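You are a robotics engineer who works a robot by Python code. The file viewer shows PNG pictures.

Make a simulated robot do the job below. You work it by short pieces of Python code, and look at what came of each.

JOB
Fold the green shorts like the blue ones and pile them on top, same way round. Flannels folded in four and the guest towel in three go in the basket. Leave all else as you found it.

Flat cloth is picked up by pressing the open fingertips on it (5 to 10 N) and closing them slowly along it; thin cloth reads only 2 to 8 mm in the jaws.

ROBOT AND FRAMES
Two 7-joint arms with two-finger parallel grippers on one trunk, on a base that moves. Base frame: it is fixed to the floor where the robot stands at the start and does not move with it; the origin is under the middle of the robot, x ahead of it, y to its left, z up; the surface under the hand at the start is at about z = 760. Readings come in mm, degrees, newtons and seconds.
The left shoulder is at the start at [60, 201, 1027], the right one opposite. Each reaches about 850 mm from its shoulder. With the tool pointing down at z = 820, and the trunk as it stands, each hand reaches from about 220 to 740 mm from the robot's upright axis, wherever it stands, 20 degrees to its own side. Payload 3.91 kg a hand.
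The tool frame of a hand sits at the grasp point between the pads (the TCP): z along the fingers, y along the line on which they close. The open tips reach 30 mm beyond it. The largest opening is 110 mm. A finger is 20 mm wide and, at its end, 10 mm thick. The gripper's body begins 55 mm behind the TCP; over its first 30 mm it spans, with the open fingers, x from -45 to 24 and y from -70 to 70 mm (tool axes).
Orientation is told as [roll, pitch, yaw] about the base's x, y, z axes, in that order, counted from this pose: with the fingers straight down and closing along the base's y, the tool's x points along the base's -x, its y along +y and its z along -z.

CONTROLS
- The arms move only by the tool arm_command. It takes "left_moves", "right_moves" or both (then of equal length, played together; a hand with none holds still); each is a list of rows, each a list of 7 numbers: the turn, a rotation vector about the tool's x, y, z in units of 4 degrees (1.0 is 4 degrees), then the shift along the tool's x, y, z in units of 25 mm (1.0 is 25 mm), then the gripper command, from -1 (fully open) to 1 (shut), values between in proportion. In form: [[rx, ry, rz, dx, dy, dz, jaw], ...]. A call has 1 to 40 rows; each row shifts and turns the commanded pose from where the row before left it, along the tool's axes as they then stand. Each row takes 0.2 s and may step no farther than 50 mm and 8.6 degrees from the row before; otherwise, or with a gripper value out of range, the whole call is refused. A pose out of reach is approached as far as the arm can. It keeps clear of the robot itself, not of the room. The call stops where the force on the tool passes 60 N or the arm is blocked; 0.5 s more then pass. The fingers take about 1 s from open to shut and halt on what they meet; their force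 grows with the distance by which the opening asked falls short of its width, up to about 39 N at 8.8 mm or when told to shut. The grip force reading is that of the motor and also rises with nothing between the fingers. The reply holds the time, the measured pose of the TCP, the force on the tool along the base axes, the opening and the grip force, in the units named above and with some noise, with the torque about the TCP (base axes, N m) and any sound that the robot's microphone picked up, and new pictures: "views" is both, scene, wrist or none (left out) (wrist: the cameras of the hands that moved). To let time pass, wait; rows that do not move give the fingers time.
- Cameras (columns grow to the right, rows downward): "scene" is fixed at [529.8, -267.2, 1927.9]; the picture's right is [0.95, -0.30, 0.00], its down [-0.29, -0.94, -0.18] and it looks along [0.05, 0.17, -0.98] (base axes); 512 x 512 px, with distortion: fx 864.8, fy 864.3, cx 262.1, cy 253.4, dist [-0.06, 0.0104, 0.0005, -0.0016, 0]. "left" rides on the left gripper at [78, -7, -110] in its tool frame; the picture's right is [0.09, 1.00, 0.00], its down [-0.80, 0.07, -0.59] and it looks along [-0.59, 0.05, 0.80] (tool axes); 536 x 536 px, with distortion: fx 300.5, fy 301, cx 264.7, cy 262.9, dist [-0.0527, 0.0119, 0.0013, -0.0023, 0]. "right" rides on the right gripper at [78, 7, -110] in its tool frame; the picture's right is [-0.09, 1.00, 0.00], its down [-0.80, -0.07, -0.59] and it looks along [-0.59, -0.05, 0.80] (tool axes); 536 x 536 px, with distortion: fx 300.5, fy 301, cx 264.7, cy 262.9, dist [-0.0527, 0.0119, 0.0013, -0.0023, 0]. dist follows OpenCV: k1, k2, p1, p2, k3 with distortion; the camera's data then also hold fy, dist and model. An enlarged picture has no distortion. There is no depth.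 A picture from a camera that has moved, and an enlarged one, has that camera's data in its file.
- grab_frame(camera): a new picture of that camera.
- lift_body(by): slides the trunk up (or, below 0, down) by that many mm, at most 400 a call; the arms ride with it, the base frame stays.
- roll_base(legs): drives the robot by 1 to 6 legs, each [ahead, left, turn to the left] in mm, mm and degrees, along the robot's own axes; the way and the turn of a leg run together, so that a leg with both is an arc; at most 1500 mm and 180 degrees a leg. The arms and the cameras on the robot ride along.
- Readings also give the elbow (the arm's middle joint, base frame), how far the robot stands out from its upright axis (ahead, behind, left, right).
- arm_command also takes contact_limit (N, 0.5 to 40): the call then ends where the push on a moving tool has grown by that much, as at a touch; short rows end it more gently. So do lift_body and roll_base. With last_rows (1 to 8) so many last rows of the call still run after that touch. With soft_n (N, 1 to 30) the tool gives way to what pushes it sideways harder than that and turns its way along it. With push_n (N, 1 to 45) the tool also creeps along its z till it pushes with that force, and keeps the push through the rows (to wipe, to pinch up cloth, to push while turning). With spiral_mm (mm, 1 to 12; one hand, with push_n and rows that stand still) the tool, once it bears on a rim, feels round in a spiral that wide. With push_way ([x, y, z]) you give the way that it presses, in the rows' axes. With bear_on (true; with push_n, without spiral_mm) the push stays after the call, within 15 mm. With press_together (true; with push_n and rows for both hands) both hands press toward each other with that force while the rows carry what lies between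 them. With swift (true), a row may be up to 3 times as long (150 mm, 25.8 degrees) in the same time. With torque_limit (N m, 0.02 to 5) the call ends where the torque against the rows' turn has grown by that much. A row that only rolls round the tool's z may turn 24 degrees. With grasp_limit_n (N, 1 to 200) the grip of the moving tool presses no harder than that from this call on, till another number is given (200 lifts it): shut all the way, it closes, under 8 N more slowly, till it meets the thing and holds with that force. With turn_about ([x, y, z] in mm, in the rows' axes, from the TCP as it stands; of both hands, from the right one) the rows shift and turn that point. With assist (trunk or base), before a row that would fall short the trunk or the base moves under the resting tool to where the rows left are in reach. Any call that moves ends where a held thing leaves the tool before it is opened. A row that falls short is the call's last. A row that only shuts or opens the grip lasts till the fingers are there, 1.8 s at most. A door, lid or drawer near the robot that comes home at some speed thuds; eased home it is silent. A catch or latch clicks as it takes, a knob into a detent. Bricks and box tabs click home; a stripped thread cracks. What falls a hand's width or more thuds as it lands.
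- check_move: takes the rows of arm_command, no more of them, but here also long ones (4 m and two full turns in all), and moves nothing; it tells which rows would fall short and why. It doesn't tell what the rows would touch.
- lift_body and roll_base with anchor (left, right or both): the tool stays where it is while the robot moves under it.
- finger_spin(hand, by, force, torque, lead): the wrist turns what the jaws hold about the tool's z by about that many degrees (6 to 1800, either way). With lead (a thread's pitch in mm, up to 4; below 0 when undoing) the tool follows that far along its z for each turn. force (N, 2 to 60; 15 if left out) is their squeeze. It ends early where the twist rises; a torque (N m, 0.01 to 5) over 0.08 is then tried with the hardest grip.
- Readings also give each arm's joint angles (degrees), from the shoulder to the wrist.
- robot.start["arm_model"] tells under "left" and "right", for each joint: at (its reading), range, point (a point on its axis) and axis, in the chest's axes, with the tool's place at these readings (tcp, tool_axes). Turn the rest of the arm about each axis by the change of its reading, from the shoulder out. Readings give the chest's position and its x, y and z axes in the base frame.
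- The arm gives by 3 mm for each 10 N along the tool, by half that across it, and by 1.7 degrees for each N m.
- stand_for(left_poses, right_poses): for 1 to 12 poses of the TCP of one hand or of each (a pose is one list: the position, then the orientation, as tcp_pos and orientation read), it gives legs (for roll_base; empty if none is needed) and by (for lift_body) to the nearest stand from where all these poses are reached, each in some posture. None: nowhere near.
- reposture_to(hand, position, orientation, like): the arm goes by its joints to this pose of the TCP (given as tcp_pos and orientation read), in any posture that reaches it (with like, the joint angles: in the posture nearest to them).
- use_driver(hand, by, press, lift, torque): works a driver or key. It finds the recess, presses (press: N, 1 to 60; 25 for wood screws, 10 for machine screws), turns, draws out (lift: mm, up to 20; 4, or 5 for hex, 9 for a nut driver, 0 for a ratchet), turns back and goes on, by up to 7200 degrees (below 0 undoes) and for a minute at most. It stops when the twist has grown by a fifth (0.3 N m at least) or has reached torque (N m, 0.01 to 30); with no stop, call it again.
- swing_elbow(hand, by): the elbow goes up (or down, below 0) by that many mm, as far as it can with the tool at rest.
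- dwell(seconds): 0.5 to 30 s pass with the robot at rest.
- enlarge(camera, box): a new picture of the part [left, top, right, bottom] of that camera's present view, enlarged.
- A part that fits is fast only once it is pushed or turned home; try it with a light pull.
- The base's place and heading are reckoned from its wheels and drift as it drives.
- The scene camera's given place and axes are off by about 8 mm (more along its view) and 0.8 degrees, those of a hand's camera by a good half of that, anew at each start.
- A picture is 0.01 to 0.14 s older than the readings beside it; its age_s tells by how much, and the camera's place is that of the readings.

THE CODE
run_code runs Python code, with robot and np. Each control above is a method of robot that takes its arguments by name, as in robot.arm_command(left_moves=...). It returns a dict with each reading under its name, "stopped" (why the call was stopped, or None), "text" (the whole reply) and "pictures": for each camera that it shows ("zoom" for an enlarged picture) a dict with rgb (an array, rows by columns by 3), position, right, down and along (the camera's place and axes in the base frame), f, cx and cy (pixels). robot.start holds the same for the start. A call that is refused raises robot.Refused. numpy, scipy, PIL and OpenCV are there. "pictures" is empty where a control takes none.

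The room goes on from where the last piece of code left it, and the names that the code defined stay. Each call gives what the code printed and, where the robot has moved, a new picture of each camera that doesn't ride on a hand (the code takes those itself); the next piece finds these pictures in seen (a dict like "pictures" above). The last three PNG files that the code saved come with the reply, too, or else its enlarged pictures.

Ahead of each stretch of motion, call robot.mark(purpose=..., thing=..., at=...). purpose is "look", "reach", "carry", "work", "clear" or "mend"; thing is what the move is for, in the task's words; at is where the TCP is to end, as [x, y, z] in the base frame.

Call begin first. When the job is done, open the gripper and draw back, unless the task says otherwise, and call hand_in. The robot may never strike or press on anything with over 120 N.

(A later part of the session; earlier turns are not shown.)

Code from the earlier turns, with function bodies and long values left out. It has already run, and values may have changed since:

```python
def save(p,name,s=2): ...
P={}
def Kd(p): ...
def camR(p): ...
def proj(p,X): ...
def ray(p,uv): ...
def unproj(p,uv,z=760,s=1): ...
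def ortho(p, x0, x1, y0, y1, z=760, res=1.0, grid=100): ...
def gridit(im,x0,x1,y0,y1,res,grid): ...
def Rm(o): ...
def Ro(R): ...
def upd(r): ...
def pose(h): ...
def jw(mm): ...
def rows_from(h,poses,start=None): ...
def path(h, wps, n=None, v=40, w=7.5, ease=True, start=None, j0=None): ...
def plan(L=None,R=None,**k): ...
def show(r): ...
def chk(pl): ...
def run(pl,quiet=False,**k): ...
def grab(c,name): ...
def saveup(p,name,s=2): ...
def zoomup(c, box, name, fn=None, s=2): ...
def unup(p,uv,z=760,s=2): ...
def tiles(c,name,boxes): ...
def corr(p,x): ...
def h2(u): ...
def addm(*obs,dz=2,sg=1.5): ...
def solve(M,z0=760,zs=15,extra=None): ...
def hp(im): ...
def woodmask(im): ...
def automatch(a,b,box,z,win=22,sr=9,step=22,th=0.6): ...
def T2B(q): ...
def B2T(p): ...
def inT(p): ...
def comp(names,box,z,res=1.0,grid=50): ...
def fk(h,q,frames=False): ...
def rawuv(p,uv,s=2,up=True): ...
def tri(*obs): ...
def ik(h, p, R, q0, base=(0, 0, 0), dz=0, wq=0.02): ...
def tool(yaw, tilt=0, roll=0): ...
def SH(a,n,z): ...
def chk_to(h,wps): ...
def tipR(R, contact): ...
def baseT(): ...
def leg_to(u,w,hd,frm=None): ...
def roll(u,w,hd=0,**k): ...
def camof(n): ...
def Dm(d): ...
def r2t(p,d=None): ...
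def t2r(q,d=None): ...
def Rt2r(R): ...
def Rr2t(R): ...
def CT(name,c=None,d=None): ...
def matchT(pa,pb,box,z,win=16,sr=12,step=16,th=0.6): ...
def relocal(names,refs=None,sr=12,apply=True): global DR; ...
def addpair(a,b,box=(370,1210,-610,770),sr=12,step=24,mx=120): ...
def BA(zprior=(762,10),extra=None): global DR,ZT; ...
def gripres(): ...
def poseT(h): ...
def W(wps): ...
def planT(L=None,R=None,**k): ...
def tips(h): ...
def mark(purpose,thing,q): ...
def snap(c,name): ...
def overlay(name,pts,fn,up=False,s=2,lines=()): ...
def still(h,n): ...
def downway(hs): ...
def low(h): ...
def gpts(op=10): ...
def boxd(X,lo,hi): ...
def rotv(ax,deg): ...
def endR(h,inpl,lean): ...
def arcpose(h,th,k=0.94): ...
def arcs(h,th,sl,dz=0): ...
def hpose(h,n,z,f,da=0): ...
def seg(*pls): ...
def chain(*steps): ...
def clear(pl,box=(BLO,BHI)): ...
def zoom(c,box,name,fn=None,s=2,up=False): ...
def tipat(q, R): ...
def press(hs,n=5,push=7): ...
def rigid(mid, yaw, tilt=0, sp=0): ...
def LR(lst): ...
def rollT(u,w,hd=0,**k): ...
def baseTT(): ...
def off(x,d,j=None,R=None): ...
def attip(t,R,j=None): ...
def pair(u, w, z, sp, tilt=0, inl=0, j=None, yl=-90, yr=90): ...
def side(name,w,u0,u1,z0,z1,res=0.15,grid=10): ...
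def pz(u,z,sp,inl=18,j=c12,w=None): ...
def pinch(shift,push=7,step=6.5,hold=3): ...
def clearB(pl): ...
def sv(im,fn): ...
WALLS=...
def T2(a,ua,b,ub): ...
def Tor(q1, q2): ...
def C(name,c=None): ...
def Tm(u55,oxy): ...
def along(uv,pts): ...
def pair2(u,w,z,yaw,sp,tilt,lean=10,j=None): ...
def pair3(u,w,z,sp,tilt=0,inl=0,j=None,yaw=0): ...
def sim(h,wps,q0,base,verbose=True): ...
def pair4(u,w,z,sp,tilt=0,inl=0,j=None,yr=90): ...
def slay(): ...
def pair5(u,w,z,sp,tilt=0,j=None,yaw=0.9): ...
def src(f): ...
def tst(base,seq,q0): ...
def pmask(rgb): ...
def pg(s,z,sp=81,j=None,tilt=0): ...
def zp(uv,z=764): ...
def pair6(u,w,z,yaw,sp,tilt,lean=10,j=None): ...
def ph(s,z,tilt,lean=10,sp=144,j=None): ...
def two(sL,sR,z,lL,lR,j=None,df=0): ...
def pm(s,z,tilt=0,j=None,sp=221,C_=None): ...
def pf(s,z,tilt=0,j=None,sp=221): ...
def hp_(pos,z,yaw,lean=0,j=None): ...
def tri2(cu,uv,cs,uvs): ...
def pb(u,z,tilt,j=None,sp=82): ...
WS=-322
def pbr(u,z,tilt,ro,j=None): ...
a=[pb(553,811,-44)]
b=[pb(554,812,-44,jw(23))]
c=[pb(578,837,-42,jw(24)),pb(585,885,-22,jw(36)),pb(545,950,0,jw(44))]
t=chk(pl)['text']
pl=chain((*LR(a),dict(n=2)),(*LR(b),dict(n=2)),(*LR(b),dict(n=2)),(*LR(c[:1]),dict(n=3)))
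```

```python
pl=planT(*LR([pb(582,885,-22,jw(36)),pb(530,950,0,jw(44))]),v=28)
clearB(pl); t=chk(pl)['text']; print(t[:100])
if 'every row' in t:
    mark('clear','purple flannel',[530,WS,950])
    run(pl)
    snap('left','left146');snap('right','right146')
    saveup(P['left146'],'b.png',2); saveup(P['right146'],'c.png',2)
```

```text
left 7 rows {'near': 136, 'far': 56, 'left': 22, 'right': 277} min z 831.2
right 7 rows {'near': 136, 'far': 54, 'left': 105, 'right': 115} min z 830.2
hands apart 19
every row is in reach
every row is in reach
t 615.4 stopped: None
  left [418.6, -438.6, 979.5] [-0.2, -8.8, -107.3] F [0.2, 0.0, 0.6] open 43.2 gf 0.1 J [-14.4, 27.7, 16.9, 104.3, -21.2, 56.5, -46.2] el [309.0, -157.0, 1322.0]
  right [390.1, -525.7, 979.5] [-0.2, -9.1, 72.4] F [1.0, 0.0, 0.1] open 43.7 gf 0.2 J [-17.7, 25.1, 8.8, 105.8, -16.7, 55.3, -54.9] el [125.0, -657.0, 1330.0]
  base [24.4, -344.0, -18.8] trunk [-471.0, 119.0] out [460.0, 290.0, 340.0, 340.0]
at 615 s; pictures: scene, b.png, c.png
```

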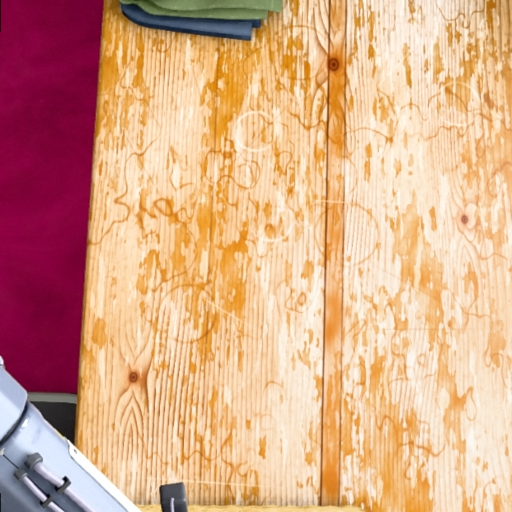

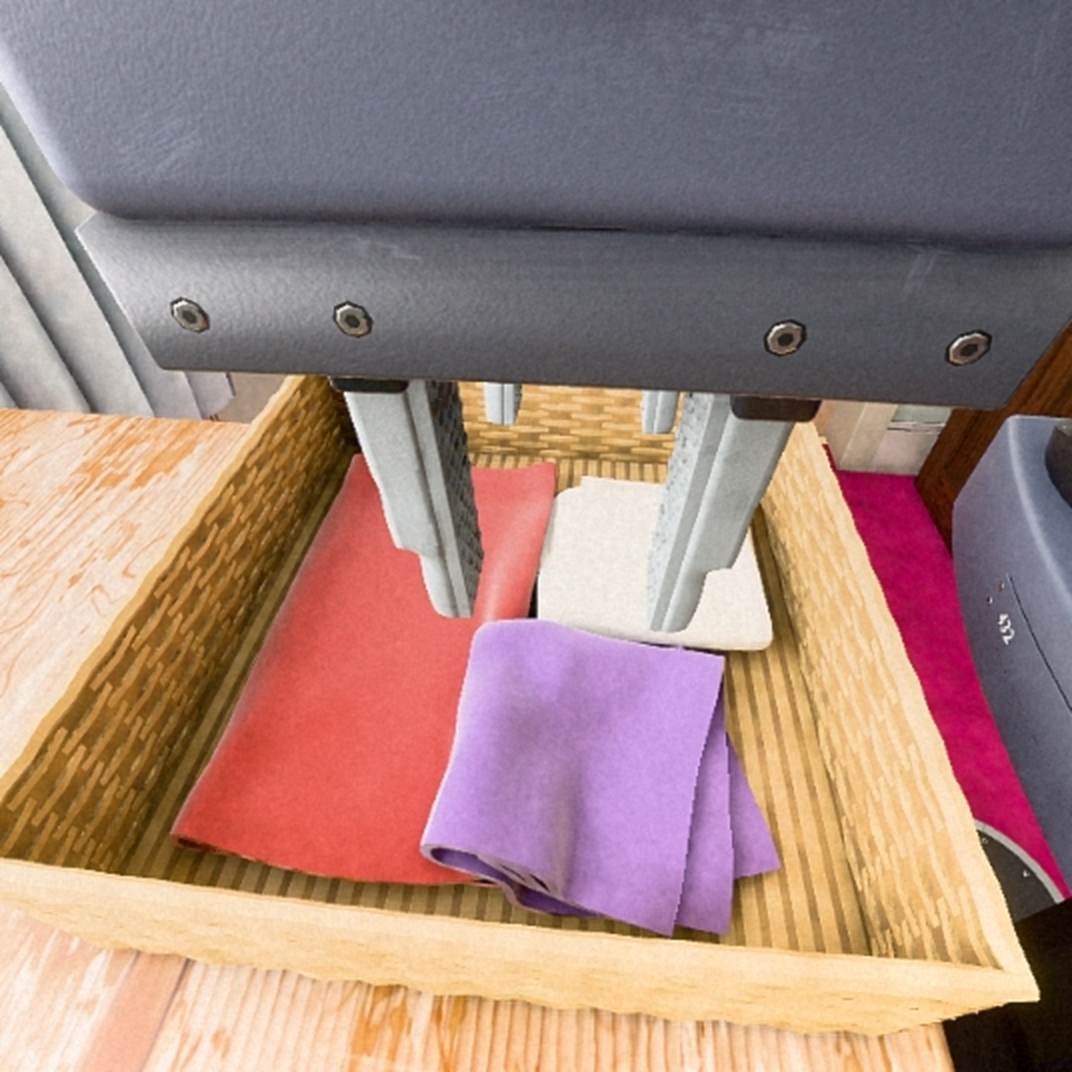

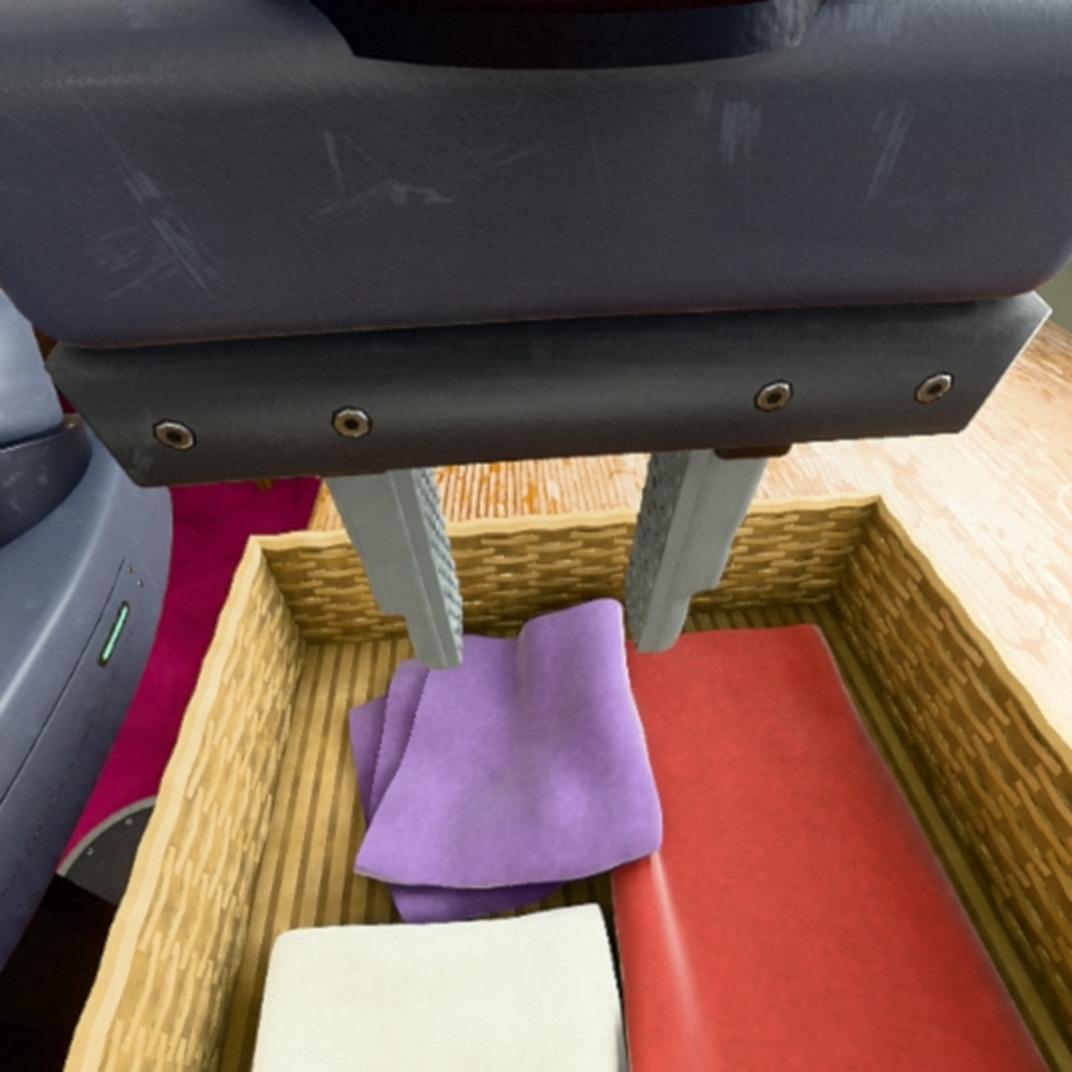

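```python
Lc,Rc=CT('left146'),CT('right146')
pts={'top-left':((671,936),(430,670)),'2nd-left':((727,935),(398,662)),'3rd-left':((780,868),(350,710)),'top-right':((724,657),(356,871)),'fold-left':((421,850),(618,602)),'fold-right':((478,628),(660,845))}
for k,(l,r_) in pts.items(): print(k,T2(Lc,l,Rc,r_))
for z in (770,778,786): print(z,'bot right',unup(Rc,(402,920),z))
zoomup('left',[380,580,820,1020],'zl146',fn='a.png')
zoomup('right',[300,560,700,960],'zr146',fn='b.png')
```

```text
top-left (array([ 469.3, -244.9,  761.6]), [1.6, 1.6])
2nd-left (array([ 449.3, -244.8,  772.9]), [0.6, 0.6])
3rd-left (array([ 422.8, -274.6,  772. ]), [1.8, 1.8])
top-right (array([ 444.2, -371.1,  799.9]), [1.9, 1.9])
fold-left (array([ 578.2, -251.8,  822.5]), [1.0, 1.0])
fold-right (array([ 576.6, -373.5,  805.3]), [0.5, 0.5])
770 bot right [[ 461.4 -384.3  770. ]]
778 bot right [[ 463.  -386.3  778. ]]
786 bot right [[ 464.6 -388.3  786. ]]
at 615 s; pictures: a.png, b.png
```

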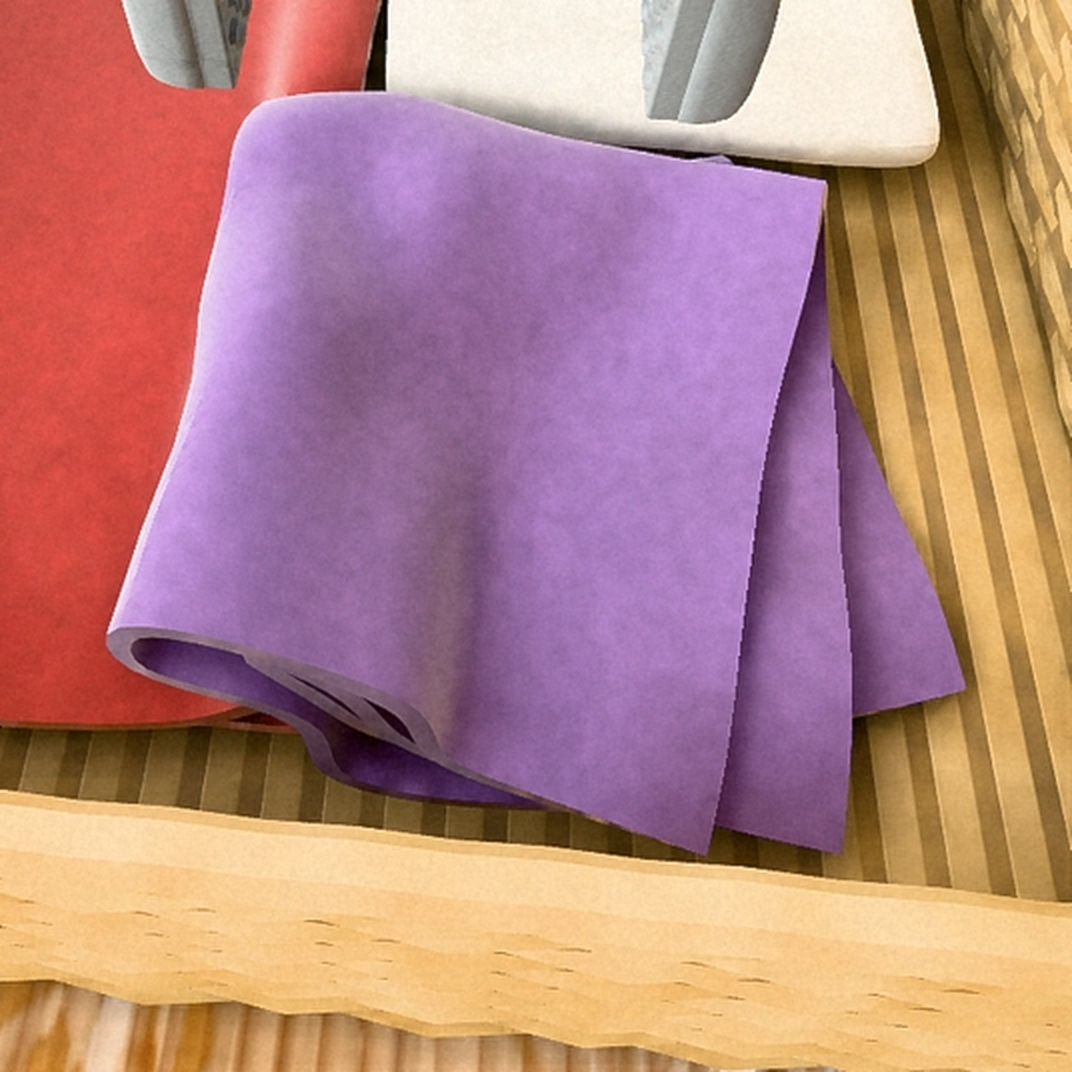

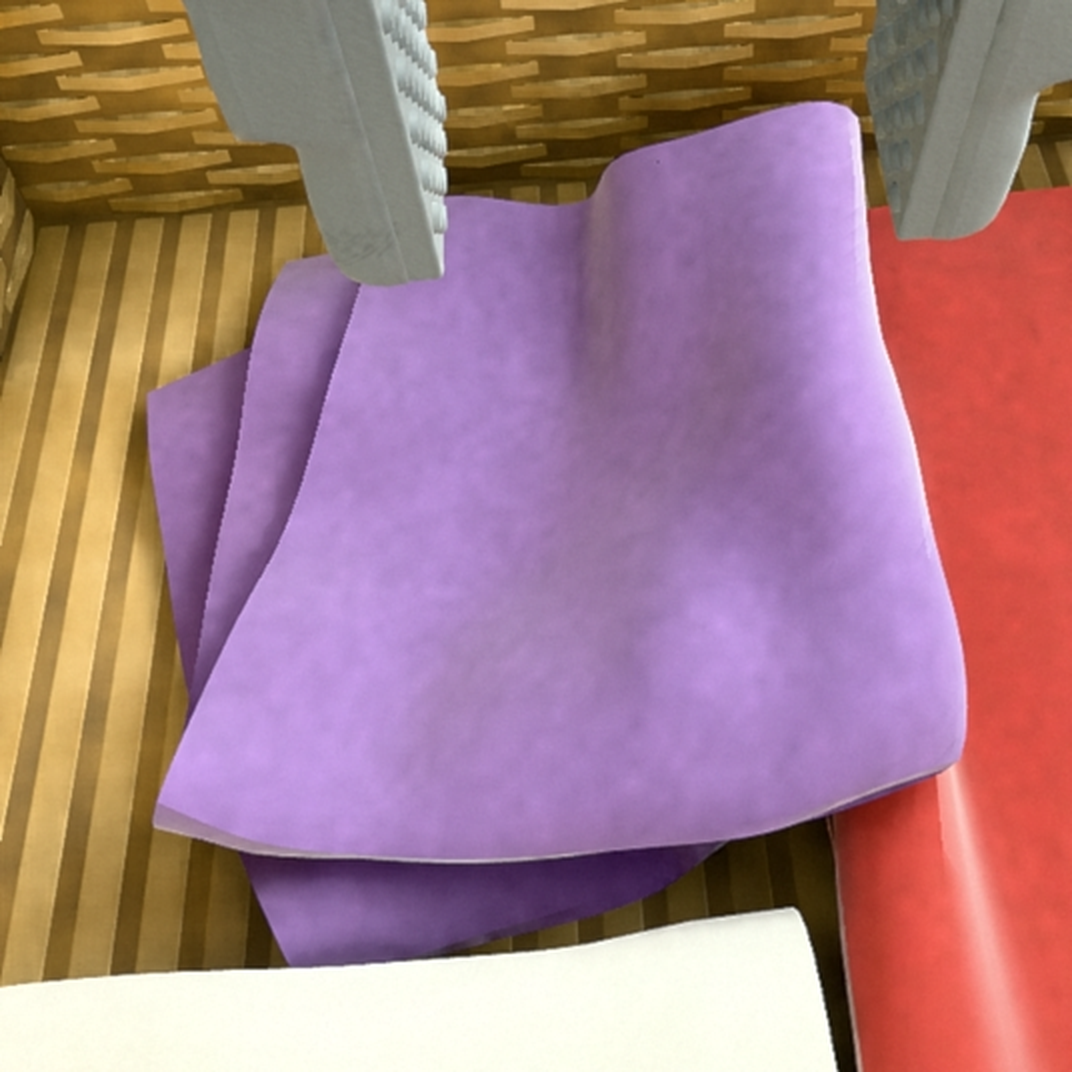

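```python
zoomup('left',[410,790,630,1010],'zl146b',fn='a.png')
zoomup('left',[600,720,830,950],'zl146c',fn='b.png')
zoomup('left',[500,440,800,740],'zl146d',fn='c.png')
```

```text
at 615 s; pictures: a.png, b.png, c.png
```

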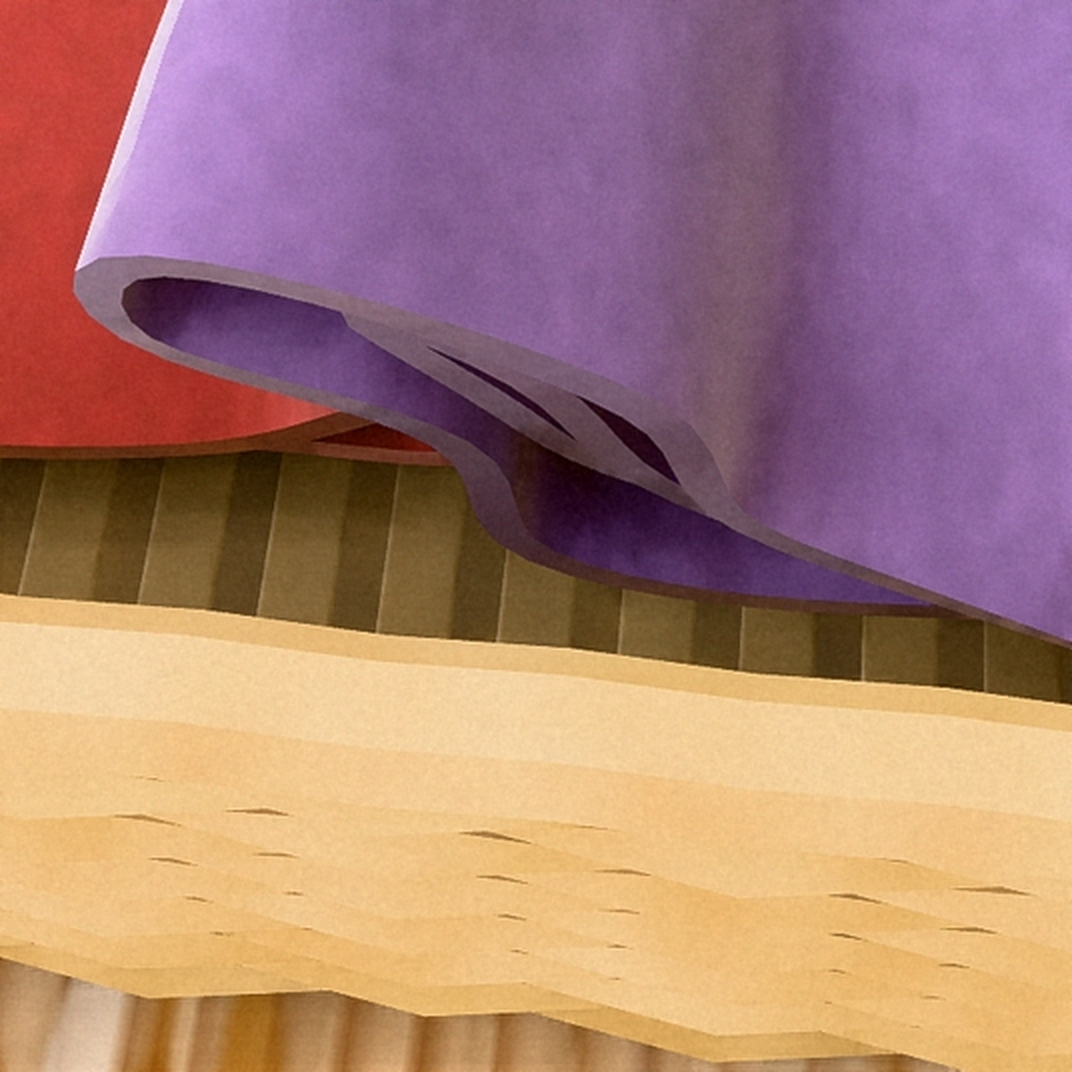

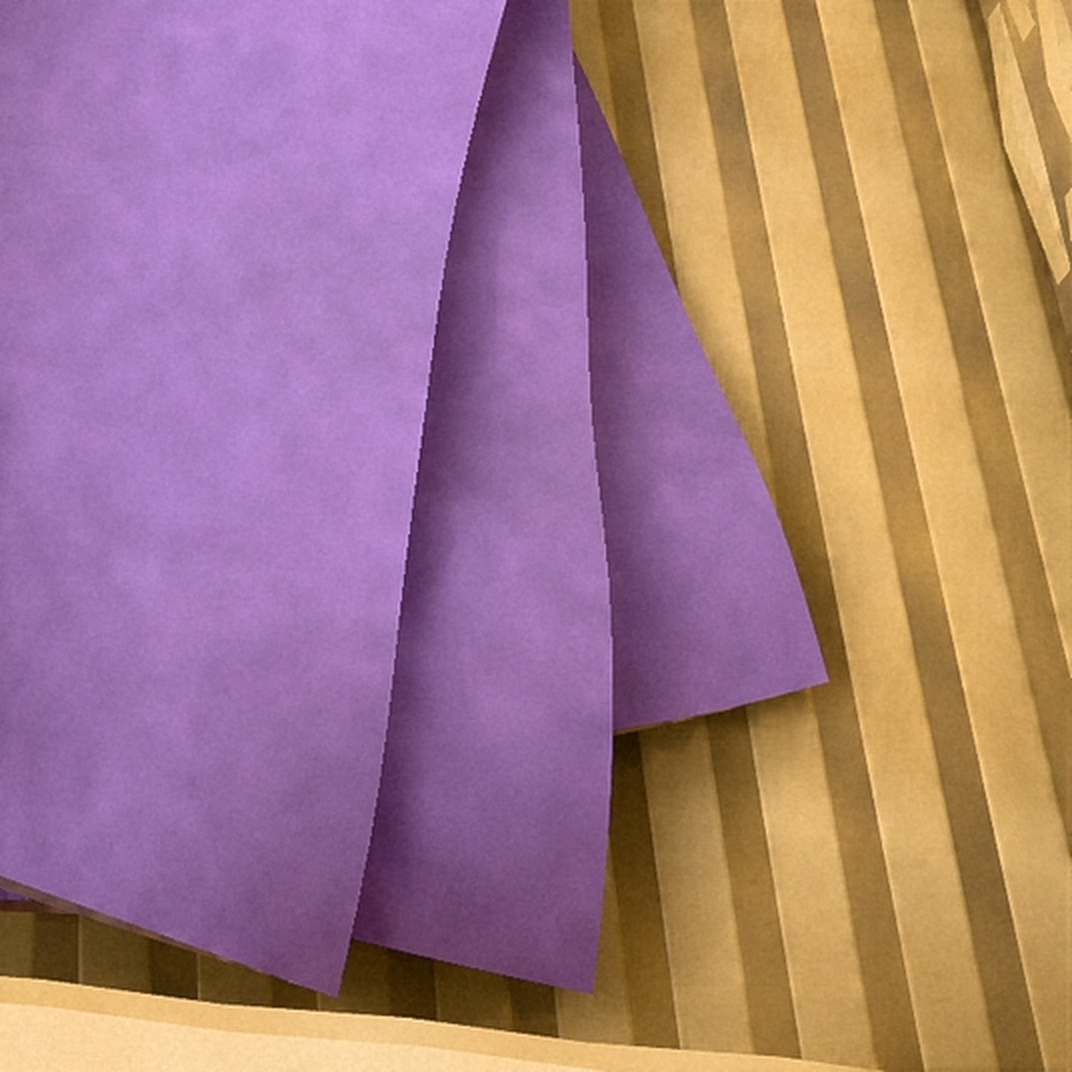

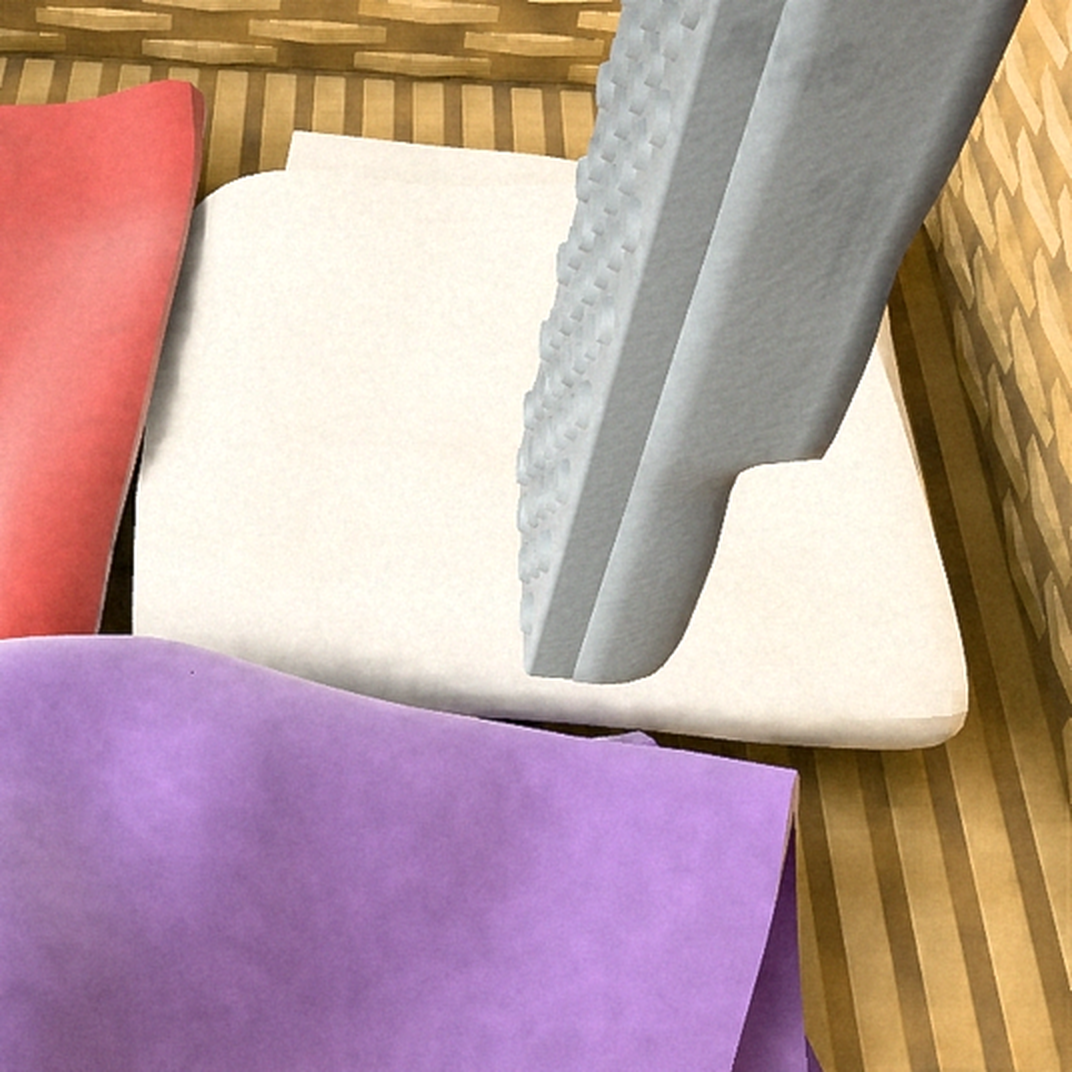

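```python
def z2(uv,box): # zoom px -> upright 2x px
    l,t,r_,b=box; return np.array([l+uv[0]/1072*(r_-l), t+uv[1]/1072*(b-t)])
box=[410,790,630,1010]
def onw(cam,uv,w):
    a=unup(cam,uv,760)[0]; o=cam['position']; s=(w-o[1])/(a[1]-o[1]); return o+s*(a-o)
print(Lc['position'],Rc['position'])
for nm,uvs in {'outer':[(1060,640),(740,520),(670,420),(520,345),(350,300),(130,262),(85,290),(150,350),(350,400),(450,440),(520,545),(620,590),(800,608),(940,608)],'inner':[(345,320),(450,375),(580,455),(690,500)]}.items():
    for uv in uvs:
        q=z2(uv,box); print(nm,uv,'w=-250:',onw(Lc,q,-250).round(0),' z=770:',unup(Lc,q,770)[0].round(0),' z=800',unup(Lc,q,800)[0].round(0))
box2=[600,720,830,950]
for nm,uv in {'top':(336,995),'2nd':(594,993),'3rd':(829,682),'3rd edge':(613,733),'3rd near edge':(573,50),'2nd edge':(611,650)}.items():
    q=z2(uv,box2); print(nm,[unup(Lc,q,z)[0].round(0) for z in (769,775,781)])
```

```text
[ 525.1 -177.4 1069.5] [ 521.7 -460.  1075.7]
outer (1060, 640) w=-250: [ 490. -250.  757.]  z=770: [ 491. -247.  770.]  z=800 [ 495. -240.  800.]
outer (740, 520) w=-250: [ 521. -250.  786.]  z=770: [ 521. -254.  770.]  z=800 [ 521. -247.  800.]
outer (670, 420) w=-250: [ 527. -250.  813.]  z=770: [ 528. -262.  770.]  z=800 [ 528. -254.  800.]
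outer (520, 345) w=-250: [ 539. -250.  828.]  z=770: [ 543. -267.  770.]  z=800 [ 541. -258.  800.]
outer (350, 300) w=-250: [ 552. -250.  834.]  z=770: [ 560. -270.  770.]  z=800 [ 556. -261.  800.]
outer (130, 262) w=-250: [ 569. -250.  837.]  z=770: [ 581. -271.  770.]  z=800 [ 576. -262.  800.]
outer (85, 290) w=-250: [ 573. -250.  830.]  z=770: [ 585. -268.  770.]  z=800 [ 579. -259.  800.]
outer (150, 350) w=-250: [ 570. -250.  816.]  z=770: [ 578. -263.  770.]  z=800 [ 573. -255.  800.]
outer (350, 400) w=-250: [ 554. -250.  809.]  z=770: [ 558. -261.  770.]  z=800 [ 555. -253.  800.]
outer (450, 440) w=-250: [ 546. -250.  801.]  z=770: [ 548. -258.  770.]  z=800 [ 546. -250.  800.]
outer (520, 545) w=-250: [ 541. -250.  770.]  z=770: [ 541. -250.  770.]  z=800 [ 539. -243.  800.]
outer (620, 590) w=-250: [ 531. -250.  758.]  z=770: [ 531. -247.  770.]  z=800 [ 530. -240.  800.]
outer (800, 608) w=-250: [ 514. -250.  759.]  z=770: [ 515. -247.  770.]  z=800 [ 516. -240.  800.]
outer (940, 608) w=-250: [ 502. -250.  764.]  z=770: [ 502. -249.  770.]  z=800 [ 504. -242.  800.]
inner (345, 320) w=-250: [ 553. -250.  829.]  z=770: [ 560. -268.  770.]  z=800 [ 556. -259.  800.]
inner (450, 375) w=-250: [ 545. -250.  819.]  z=770: [ 549. -264.  770.]  z=800 [ 547. -255.  800.]
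inner (580, 455) w=-250: [ 535. -250.  801.]  z=770: [ 536. -258.  770.]  z=800 [ 535. -250.  800.]
inner (690, 500) w=-250: [ 525. -250.  791.]  z=770: [ 525. -255.  770.]  z=800 [ 525. -248.  800.]
top [array([ 472., -244.,  769.]), array([ 473., -243.,  775.]), array([ 474., -242.,  781.])]
2nd [array([ 447., -246.,  769.]), array([ 449., -245.,  775.]), array([ 451., -244.,  781.])]
3rd [array([ 421., -276.,  769.]), array([ 423., -274.,  775.]), array([ 425., -272.,  781.])]
3rd edge [array([ 443., -270.,  769.]), array([ 445., -268.,  775.]), array([ 446., -266.,  781.])]
3rd near edge [array([ 439., -345.,  769.]), array([ 441., -341.,  775.]), array([ 442., -338.,  781.])]
2nd edge [array([ 442., -278.,  769.]), array([ 444., -276.,  775.]), array([ 446., -274.,  781.])]
at 615 s; pictures: none, as the robot has not moved
```

```python
RLt=rotv([0,1,0],24)@tool(-90,6)
Lw=[attip([455,-283,880],rotv([0,1,0],14)@tool(-90,8),jw(15)),attip([426,-284,810],RLt,1.),attip([424,-284,786],RLt,1.)]
Rw=[attip([520,-440,950],tool(90,9),jw(44)),attip([505,-480,945],tool(90,9),jw(44))]
pl=planT(L=Lw,R=Rw,v=30)
clearB(pl); t=chk(pl)['text']; print(t[:300])
```

```text
left 7 rows {'near': 16, 'far': 197, 'left': 21, 'right': 268} min z 782.8
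right 7 rows {'near': 115, 'far': 193, 'left': 165, 'right': 132} min z 945.4
hands apart 31
every row is in reach
every row is in reach
at 615 s; pictures: scene
```

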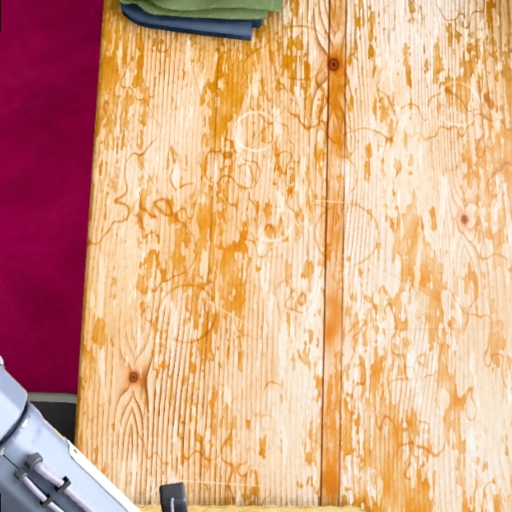

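```python
print(WALLS)
clearB(planT(L=[attip([424,-284,772],RLt,1.),attip([446,-270,772],RLt,1.)],v=10))
mark('mend','purple flannel',[424,-284,786])
run(pl)
snap('left','left147');snap('right','right147')
saveup(P['left147'],'b.png',2); saveup(P['right147'],'c.png',2)
print(tips('left'),tips('right'))
```

```text
{'near': ([383, -602, 760], [399, -210, 857]), 'far': ([731, -602, 760], [748, -210, 857]), 'left': ([383, -229, 760], [745, -210, 857]), 'right': ([383, -602, 760], [745, -588, 857])}
left 40 rows {'near': 14, 'far': 171, 'left': 5, 'right': 259} min z 768.7
t 617.2 stopped: None
  left [326.8, -414.5, 812.7] [-24.2, -5.6, -105.2] F [0.1, 0.4, 0.5] open 0.0 gf 30.3 J [-10.2, 51.3, 13.6, 111.8, -18.3, 46.5, -46.4] el [399.0, -227.0, 1242.0]
  right [330.9, -629.9, 974.9] [0.4, -8.7, 72.2] F [0.9, -0.1, 0.2] open 43.7 gf 0.1 J [-3.8, 13.5, 5.2, 114.0, -15.0, 55.7, -73.0] el [56.0, -680.0, 1338.0]
  base [24.4, -343.9, -18.8] trunk [-471.0, 119.0] out [460.0, 290.0, 300.0, 380.0]
[ 423.4 -284.3  785.5] [ 505.1 -480.3  945.2]
at 617 s; pictures: scene, b.png, c.png
```

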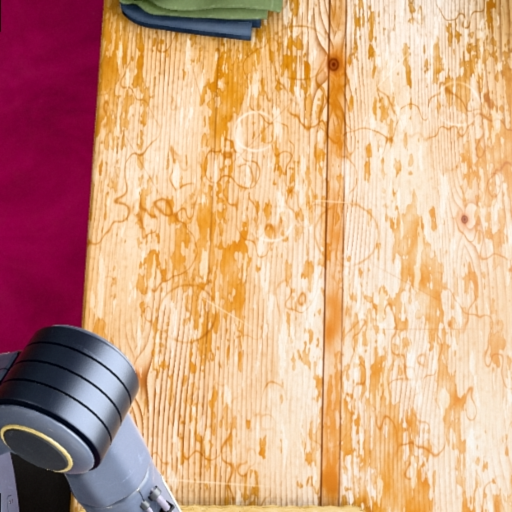

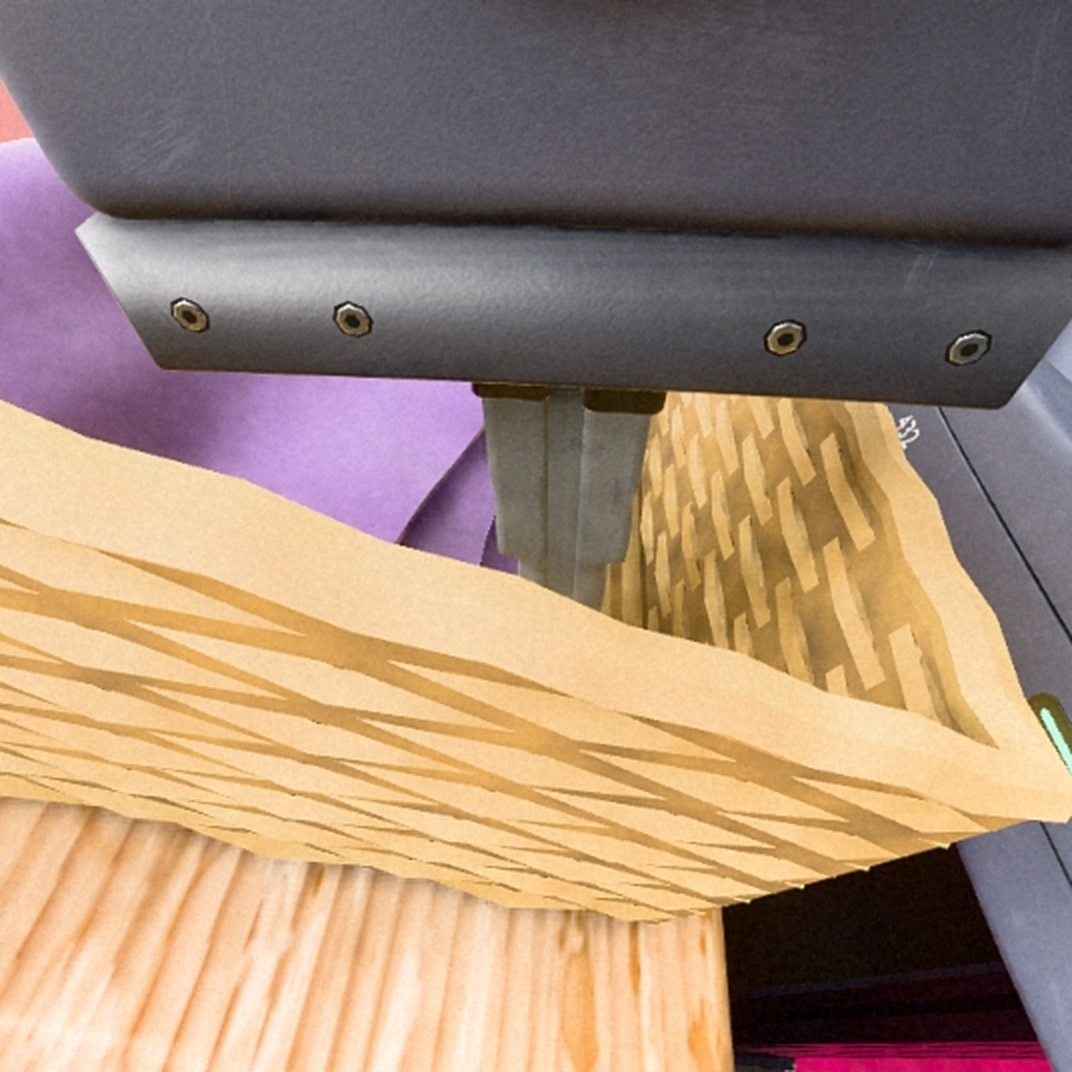

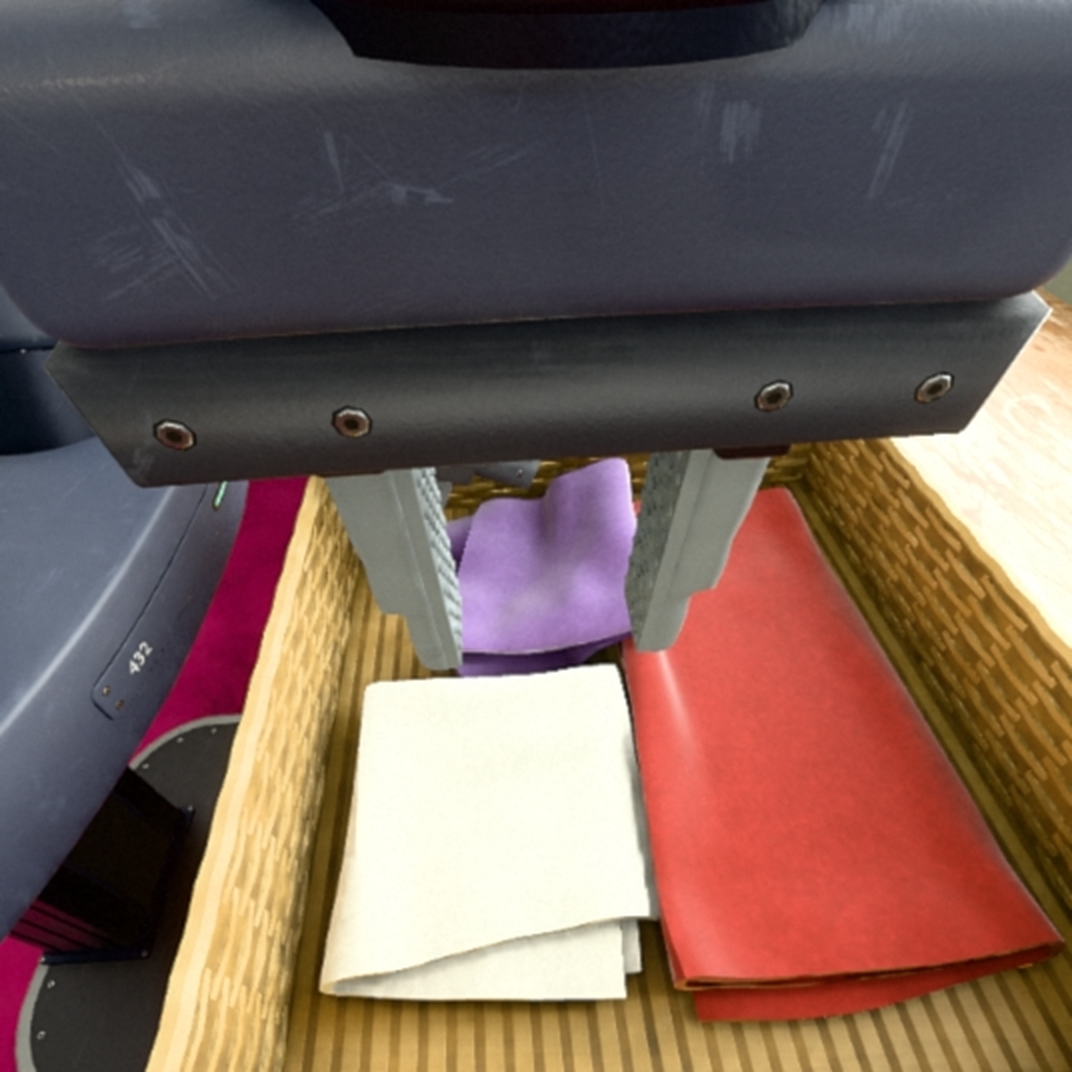

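```python
RLt=rotv([0,1,0],24)@tool(-90,0)
pl=planT(L=[attip([424,-284,777],RLt,1.)],n=3)
clearB(pl); clearB(planT(L=[attip([424,-284,772],RLt,1.),attip([446,-270,772],RLt,1.)],v=10))
mark('mend','purple flannel',[446,-270,772])
run(pl,quiet=True)
r=press(['left'],n=3,push=3)
snap('left','left148'); saveup(P['left148'],'b.png',2)
```

```text
Traceback (most recent call last):
  File "code243", line 2, in <module>
    pl=planT(L=[attip([424,-284,777],RLt,1.)],n=3)
  File "code19", line 5, in planT
    def planT(L=None,R=None,**k): return plan(L=W(L),R=W(R),**k)
                                         ~~~~^^^^^^^^^^^^^^^^^^^
  File "code3", line 44, in plan
    return {h:path(h,w,n=n,**k) for h,w in (('left',L),('right',R)) if w}
              ~~~~^^^^^^^^^^^^^
TypeError: path() got multiple values for keyword argument 'n'
at 617 s; pictures: none, as the robot has not moved
```

```python
pl=chain(([attip([424,-284,777],RLt,1.)],None,dict(n=3)))
clearB(pl); clearB(planT(L=[attip([424,-284,772],RLt,1.),attip([446,-270,772],RLt,1.)],v=10))
mark('mend','purple flannel',[446,-270,772])
run(pl,quiet=True)
r=press(['left'],n=3,push=3)
snap('left','left148'); saveup(P['left148'],'b.png',2)
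```

```text
left 3 rows {'near': 16, 'far': 192, 'left': 24, 'right': 259} min z 774.8
left 6 rows {'near': 16, 'far': 171, 'left': 17, 'right': 260} min z 769.8
t 619.1 stopped: None
  left [326.9, -418.2, 802.8] [-23.9, 0.0, -107.8] F [0.1, 0.0, 1.7] open 0.0 gf 30.3 J [-15.3, 54.4, 11.0, 108.9, -20.7, 49.6, -42.8] el [395.0, -256.0, 1237.0]
  right [331.0, -629.8, 974.8] [0.4, -8.7, 72.2] F [0.8, -0.1, 0.2] open 43.7 gf 0.2 J [-3.9, 13.6, 5.2, 113.9, -15.1, 55.8, -72.9] el [56.0, -680.0, 1338.0]
  base [24.4, -343.9, -18.8] trunk [-471.0, 119.0] out [460.0, 290.0, 290.0, 380.0]
{'left': (array([ 424.6, -284.5,  775.4]), np.float64(775.4))}
at 619 s; pictures: scene, b.png
```

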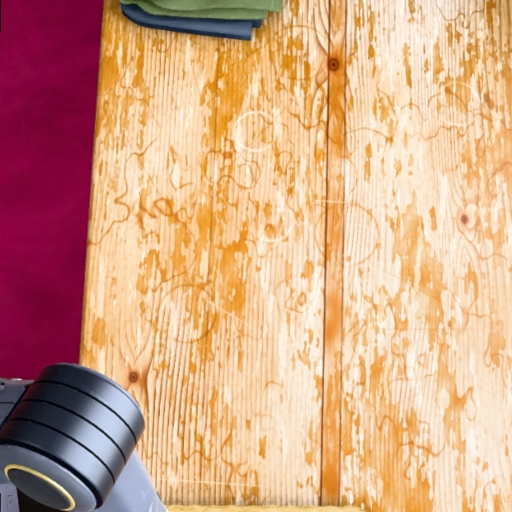

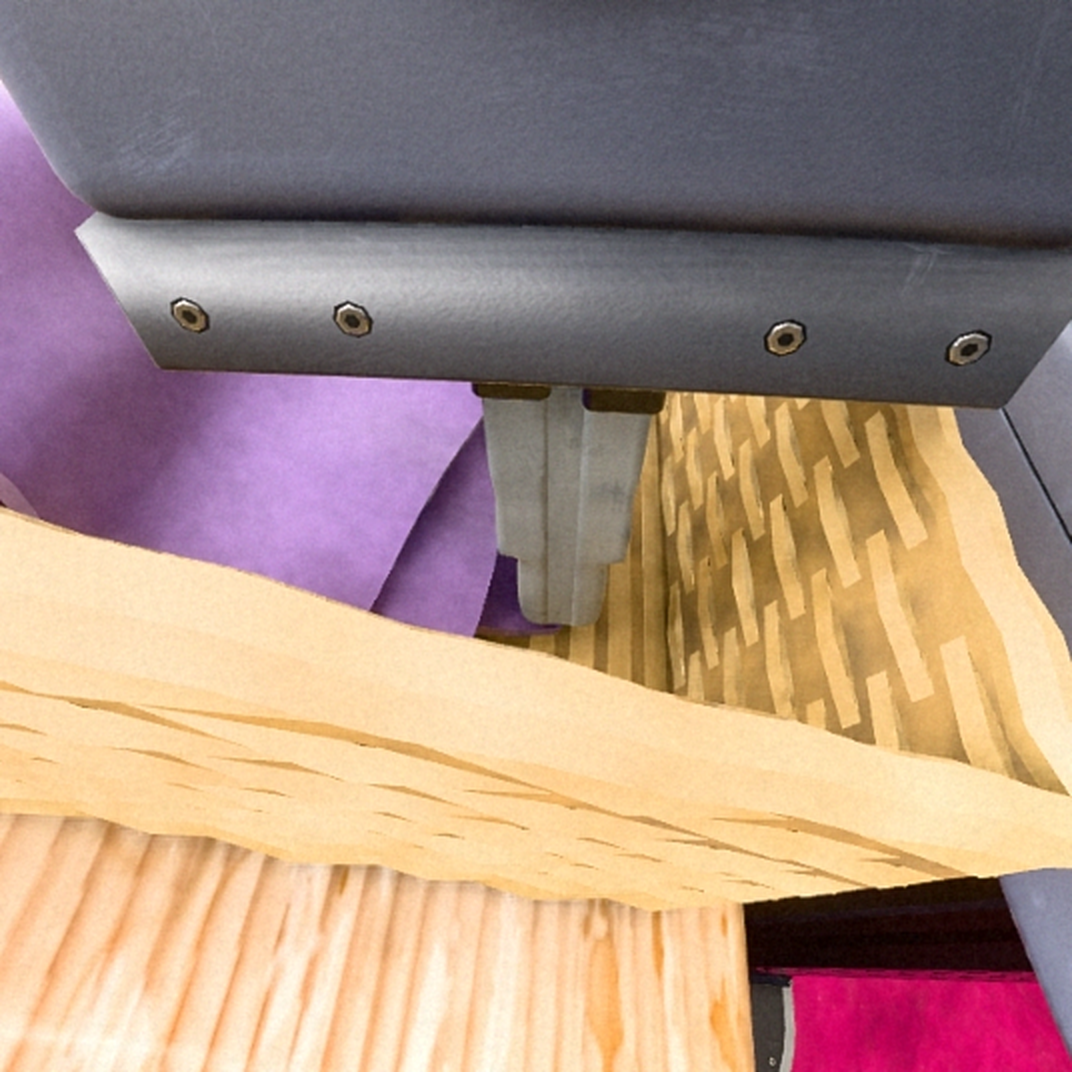

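```python
d=poseT('left')[1].T@np.array([22,15,0.])/7/25
r=upd(robot.arm_command(left_moves=[[0,0,0,*map(float,d),1.]]*7,push_n=3.5,push_way=downway(['left']))); show(r); print(tips('left'))
snap('left','left149'); saveup(P['left149'],'b.png',2)
zoomup('right',[400,420,680,700],'zr149',fn='c.png')
```

```text
t 621.0 stopped: None
  left [352.2, -411.0, 802.4] [-23.9, 0.0, -107.8] F [-1.0, -0.1, 2.4] open 0.0 gf 29.9 J [-12.7, 54.4, 10.5, 106.0, -21.3, 52.2, -46.0] el [401.0, -246.0, 1233.0]
  right [331.1, -629.8, 974.7] [0.4, -8.7, 72.2] F [0.9, 0.0, 0.1] open 43.7 gf 0.0 J [-3.9, 13.6, 5.2, 113.9, -15.1, 55.8, -72.9] el [57.0, -680.0, 1338.0]
  base [24.4, -343.9, -18.8] trunk [-471.0, 119.0] out [480.0, 290.0, 290.0, 380.0]
[ 446.5 -269.9  775. ]
at 621 s; pictures: scene, b.png, c.png
```

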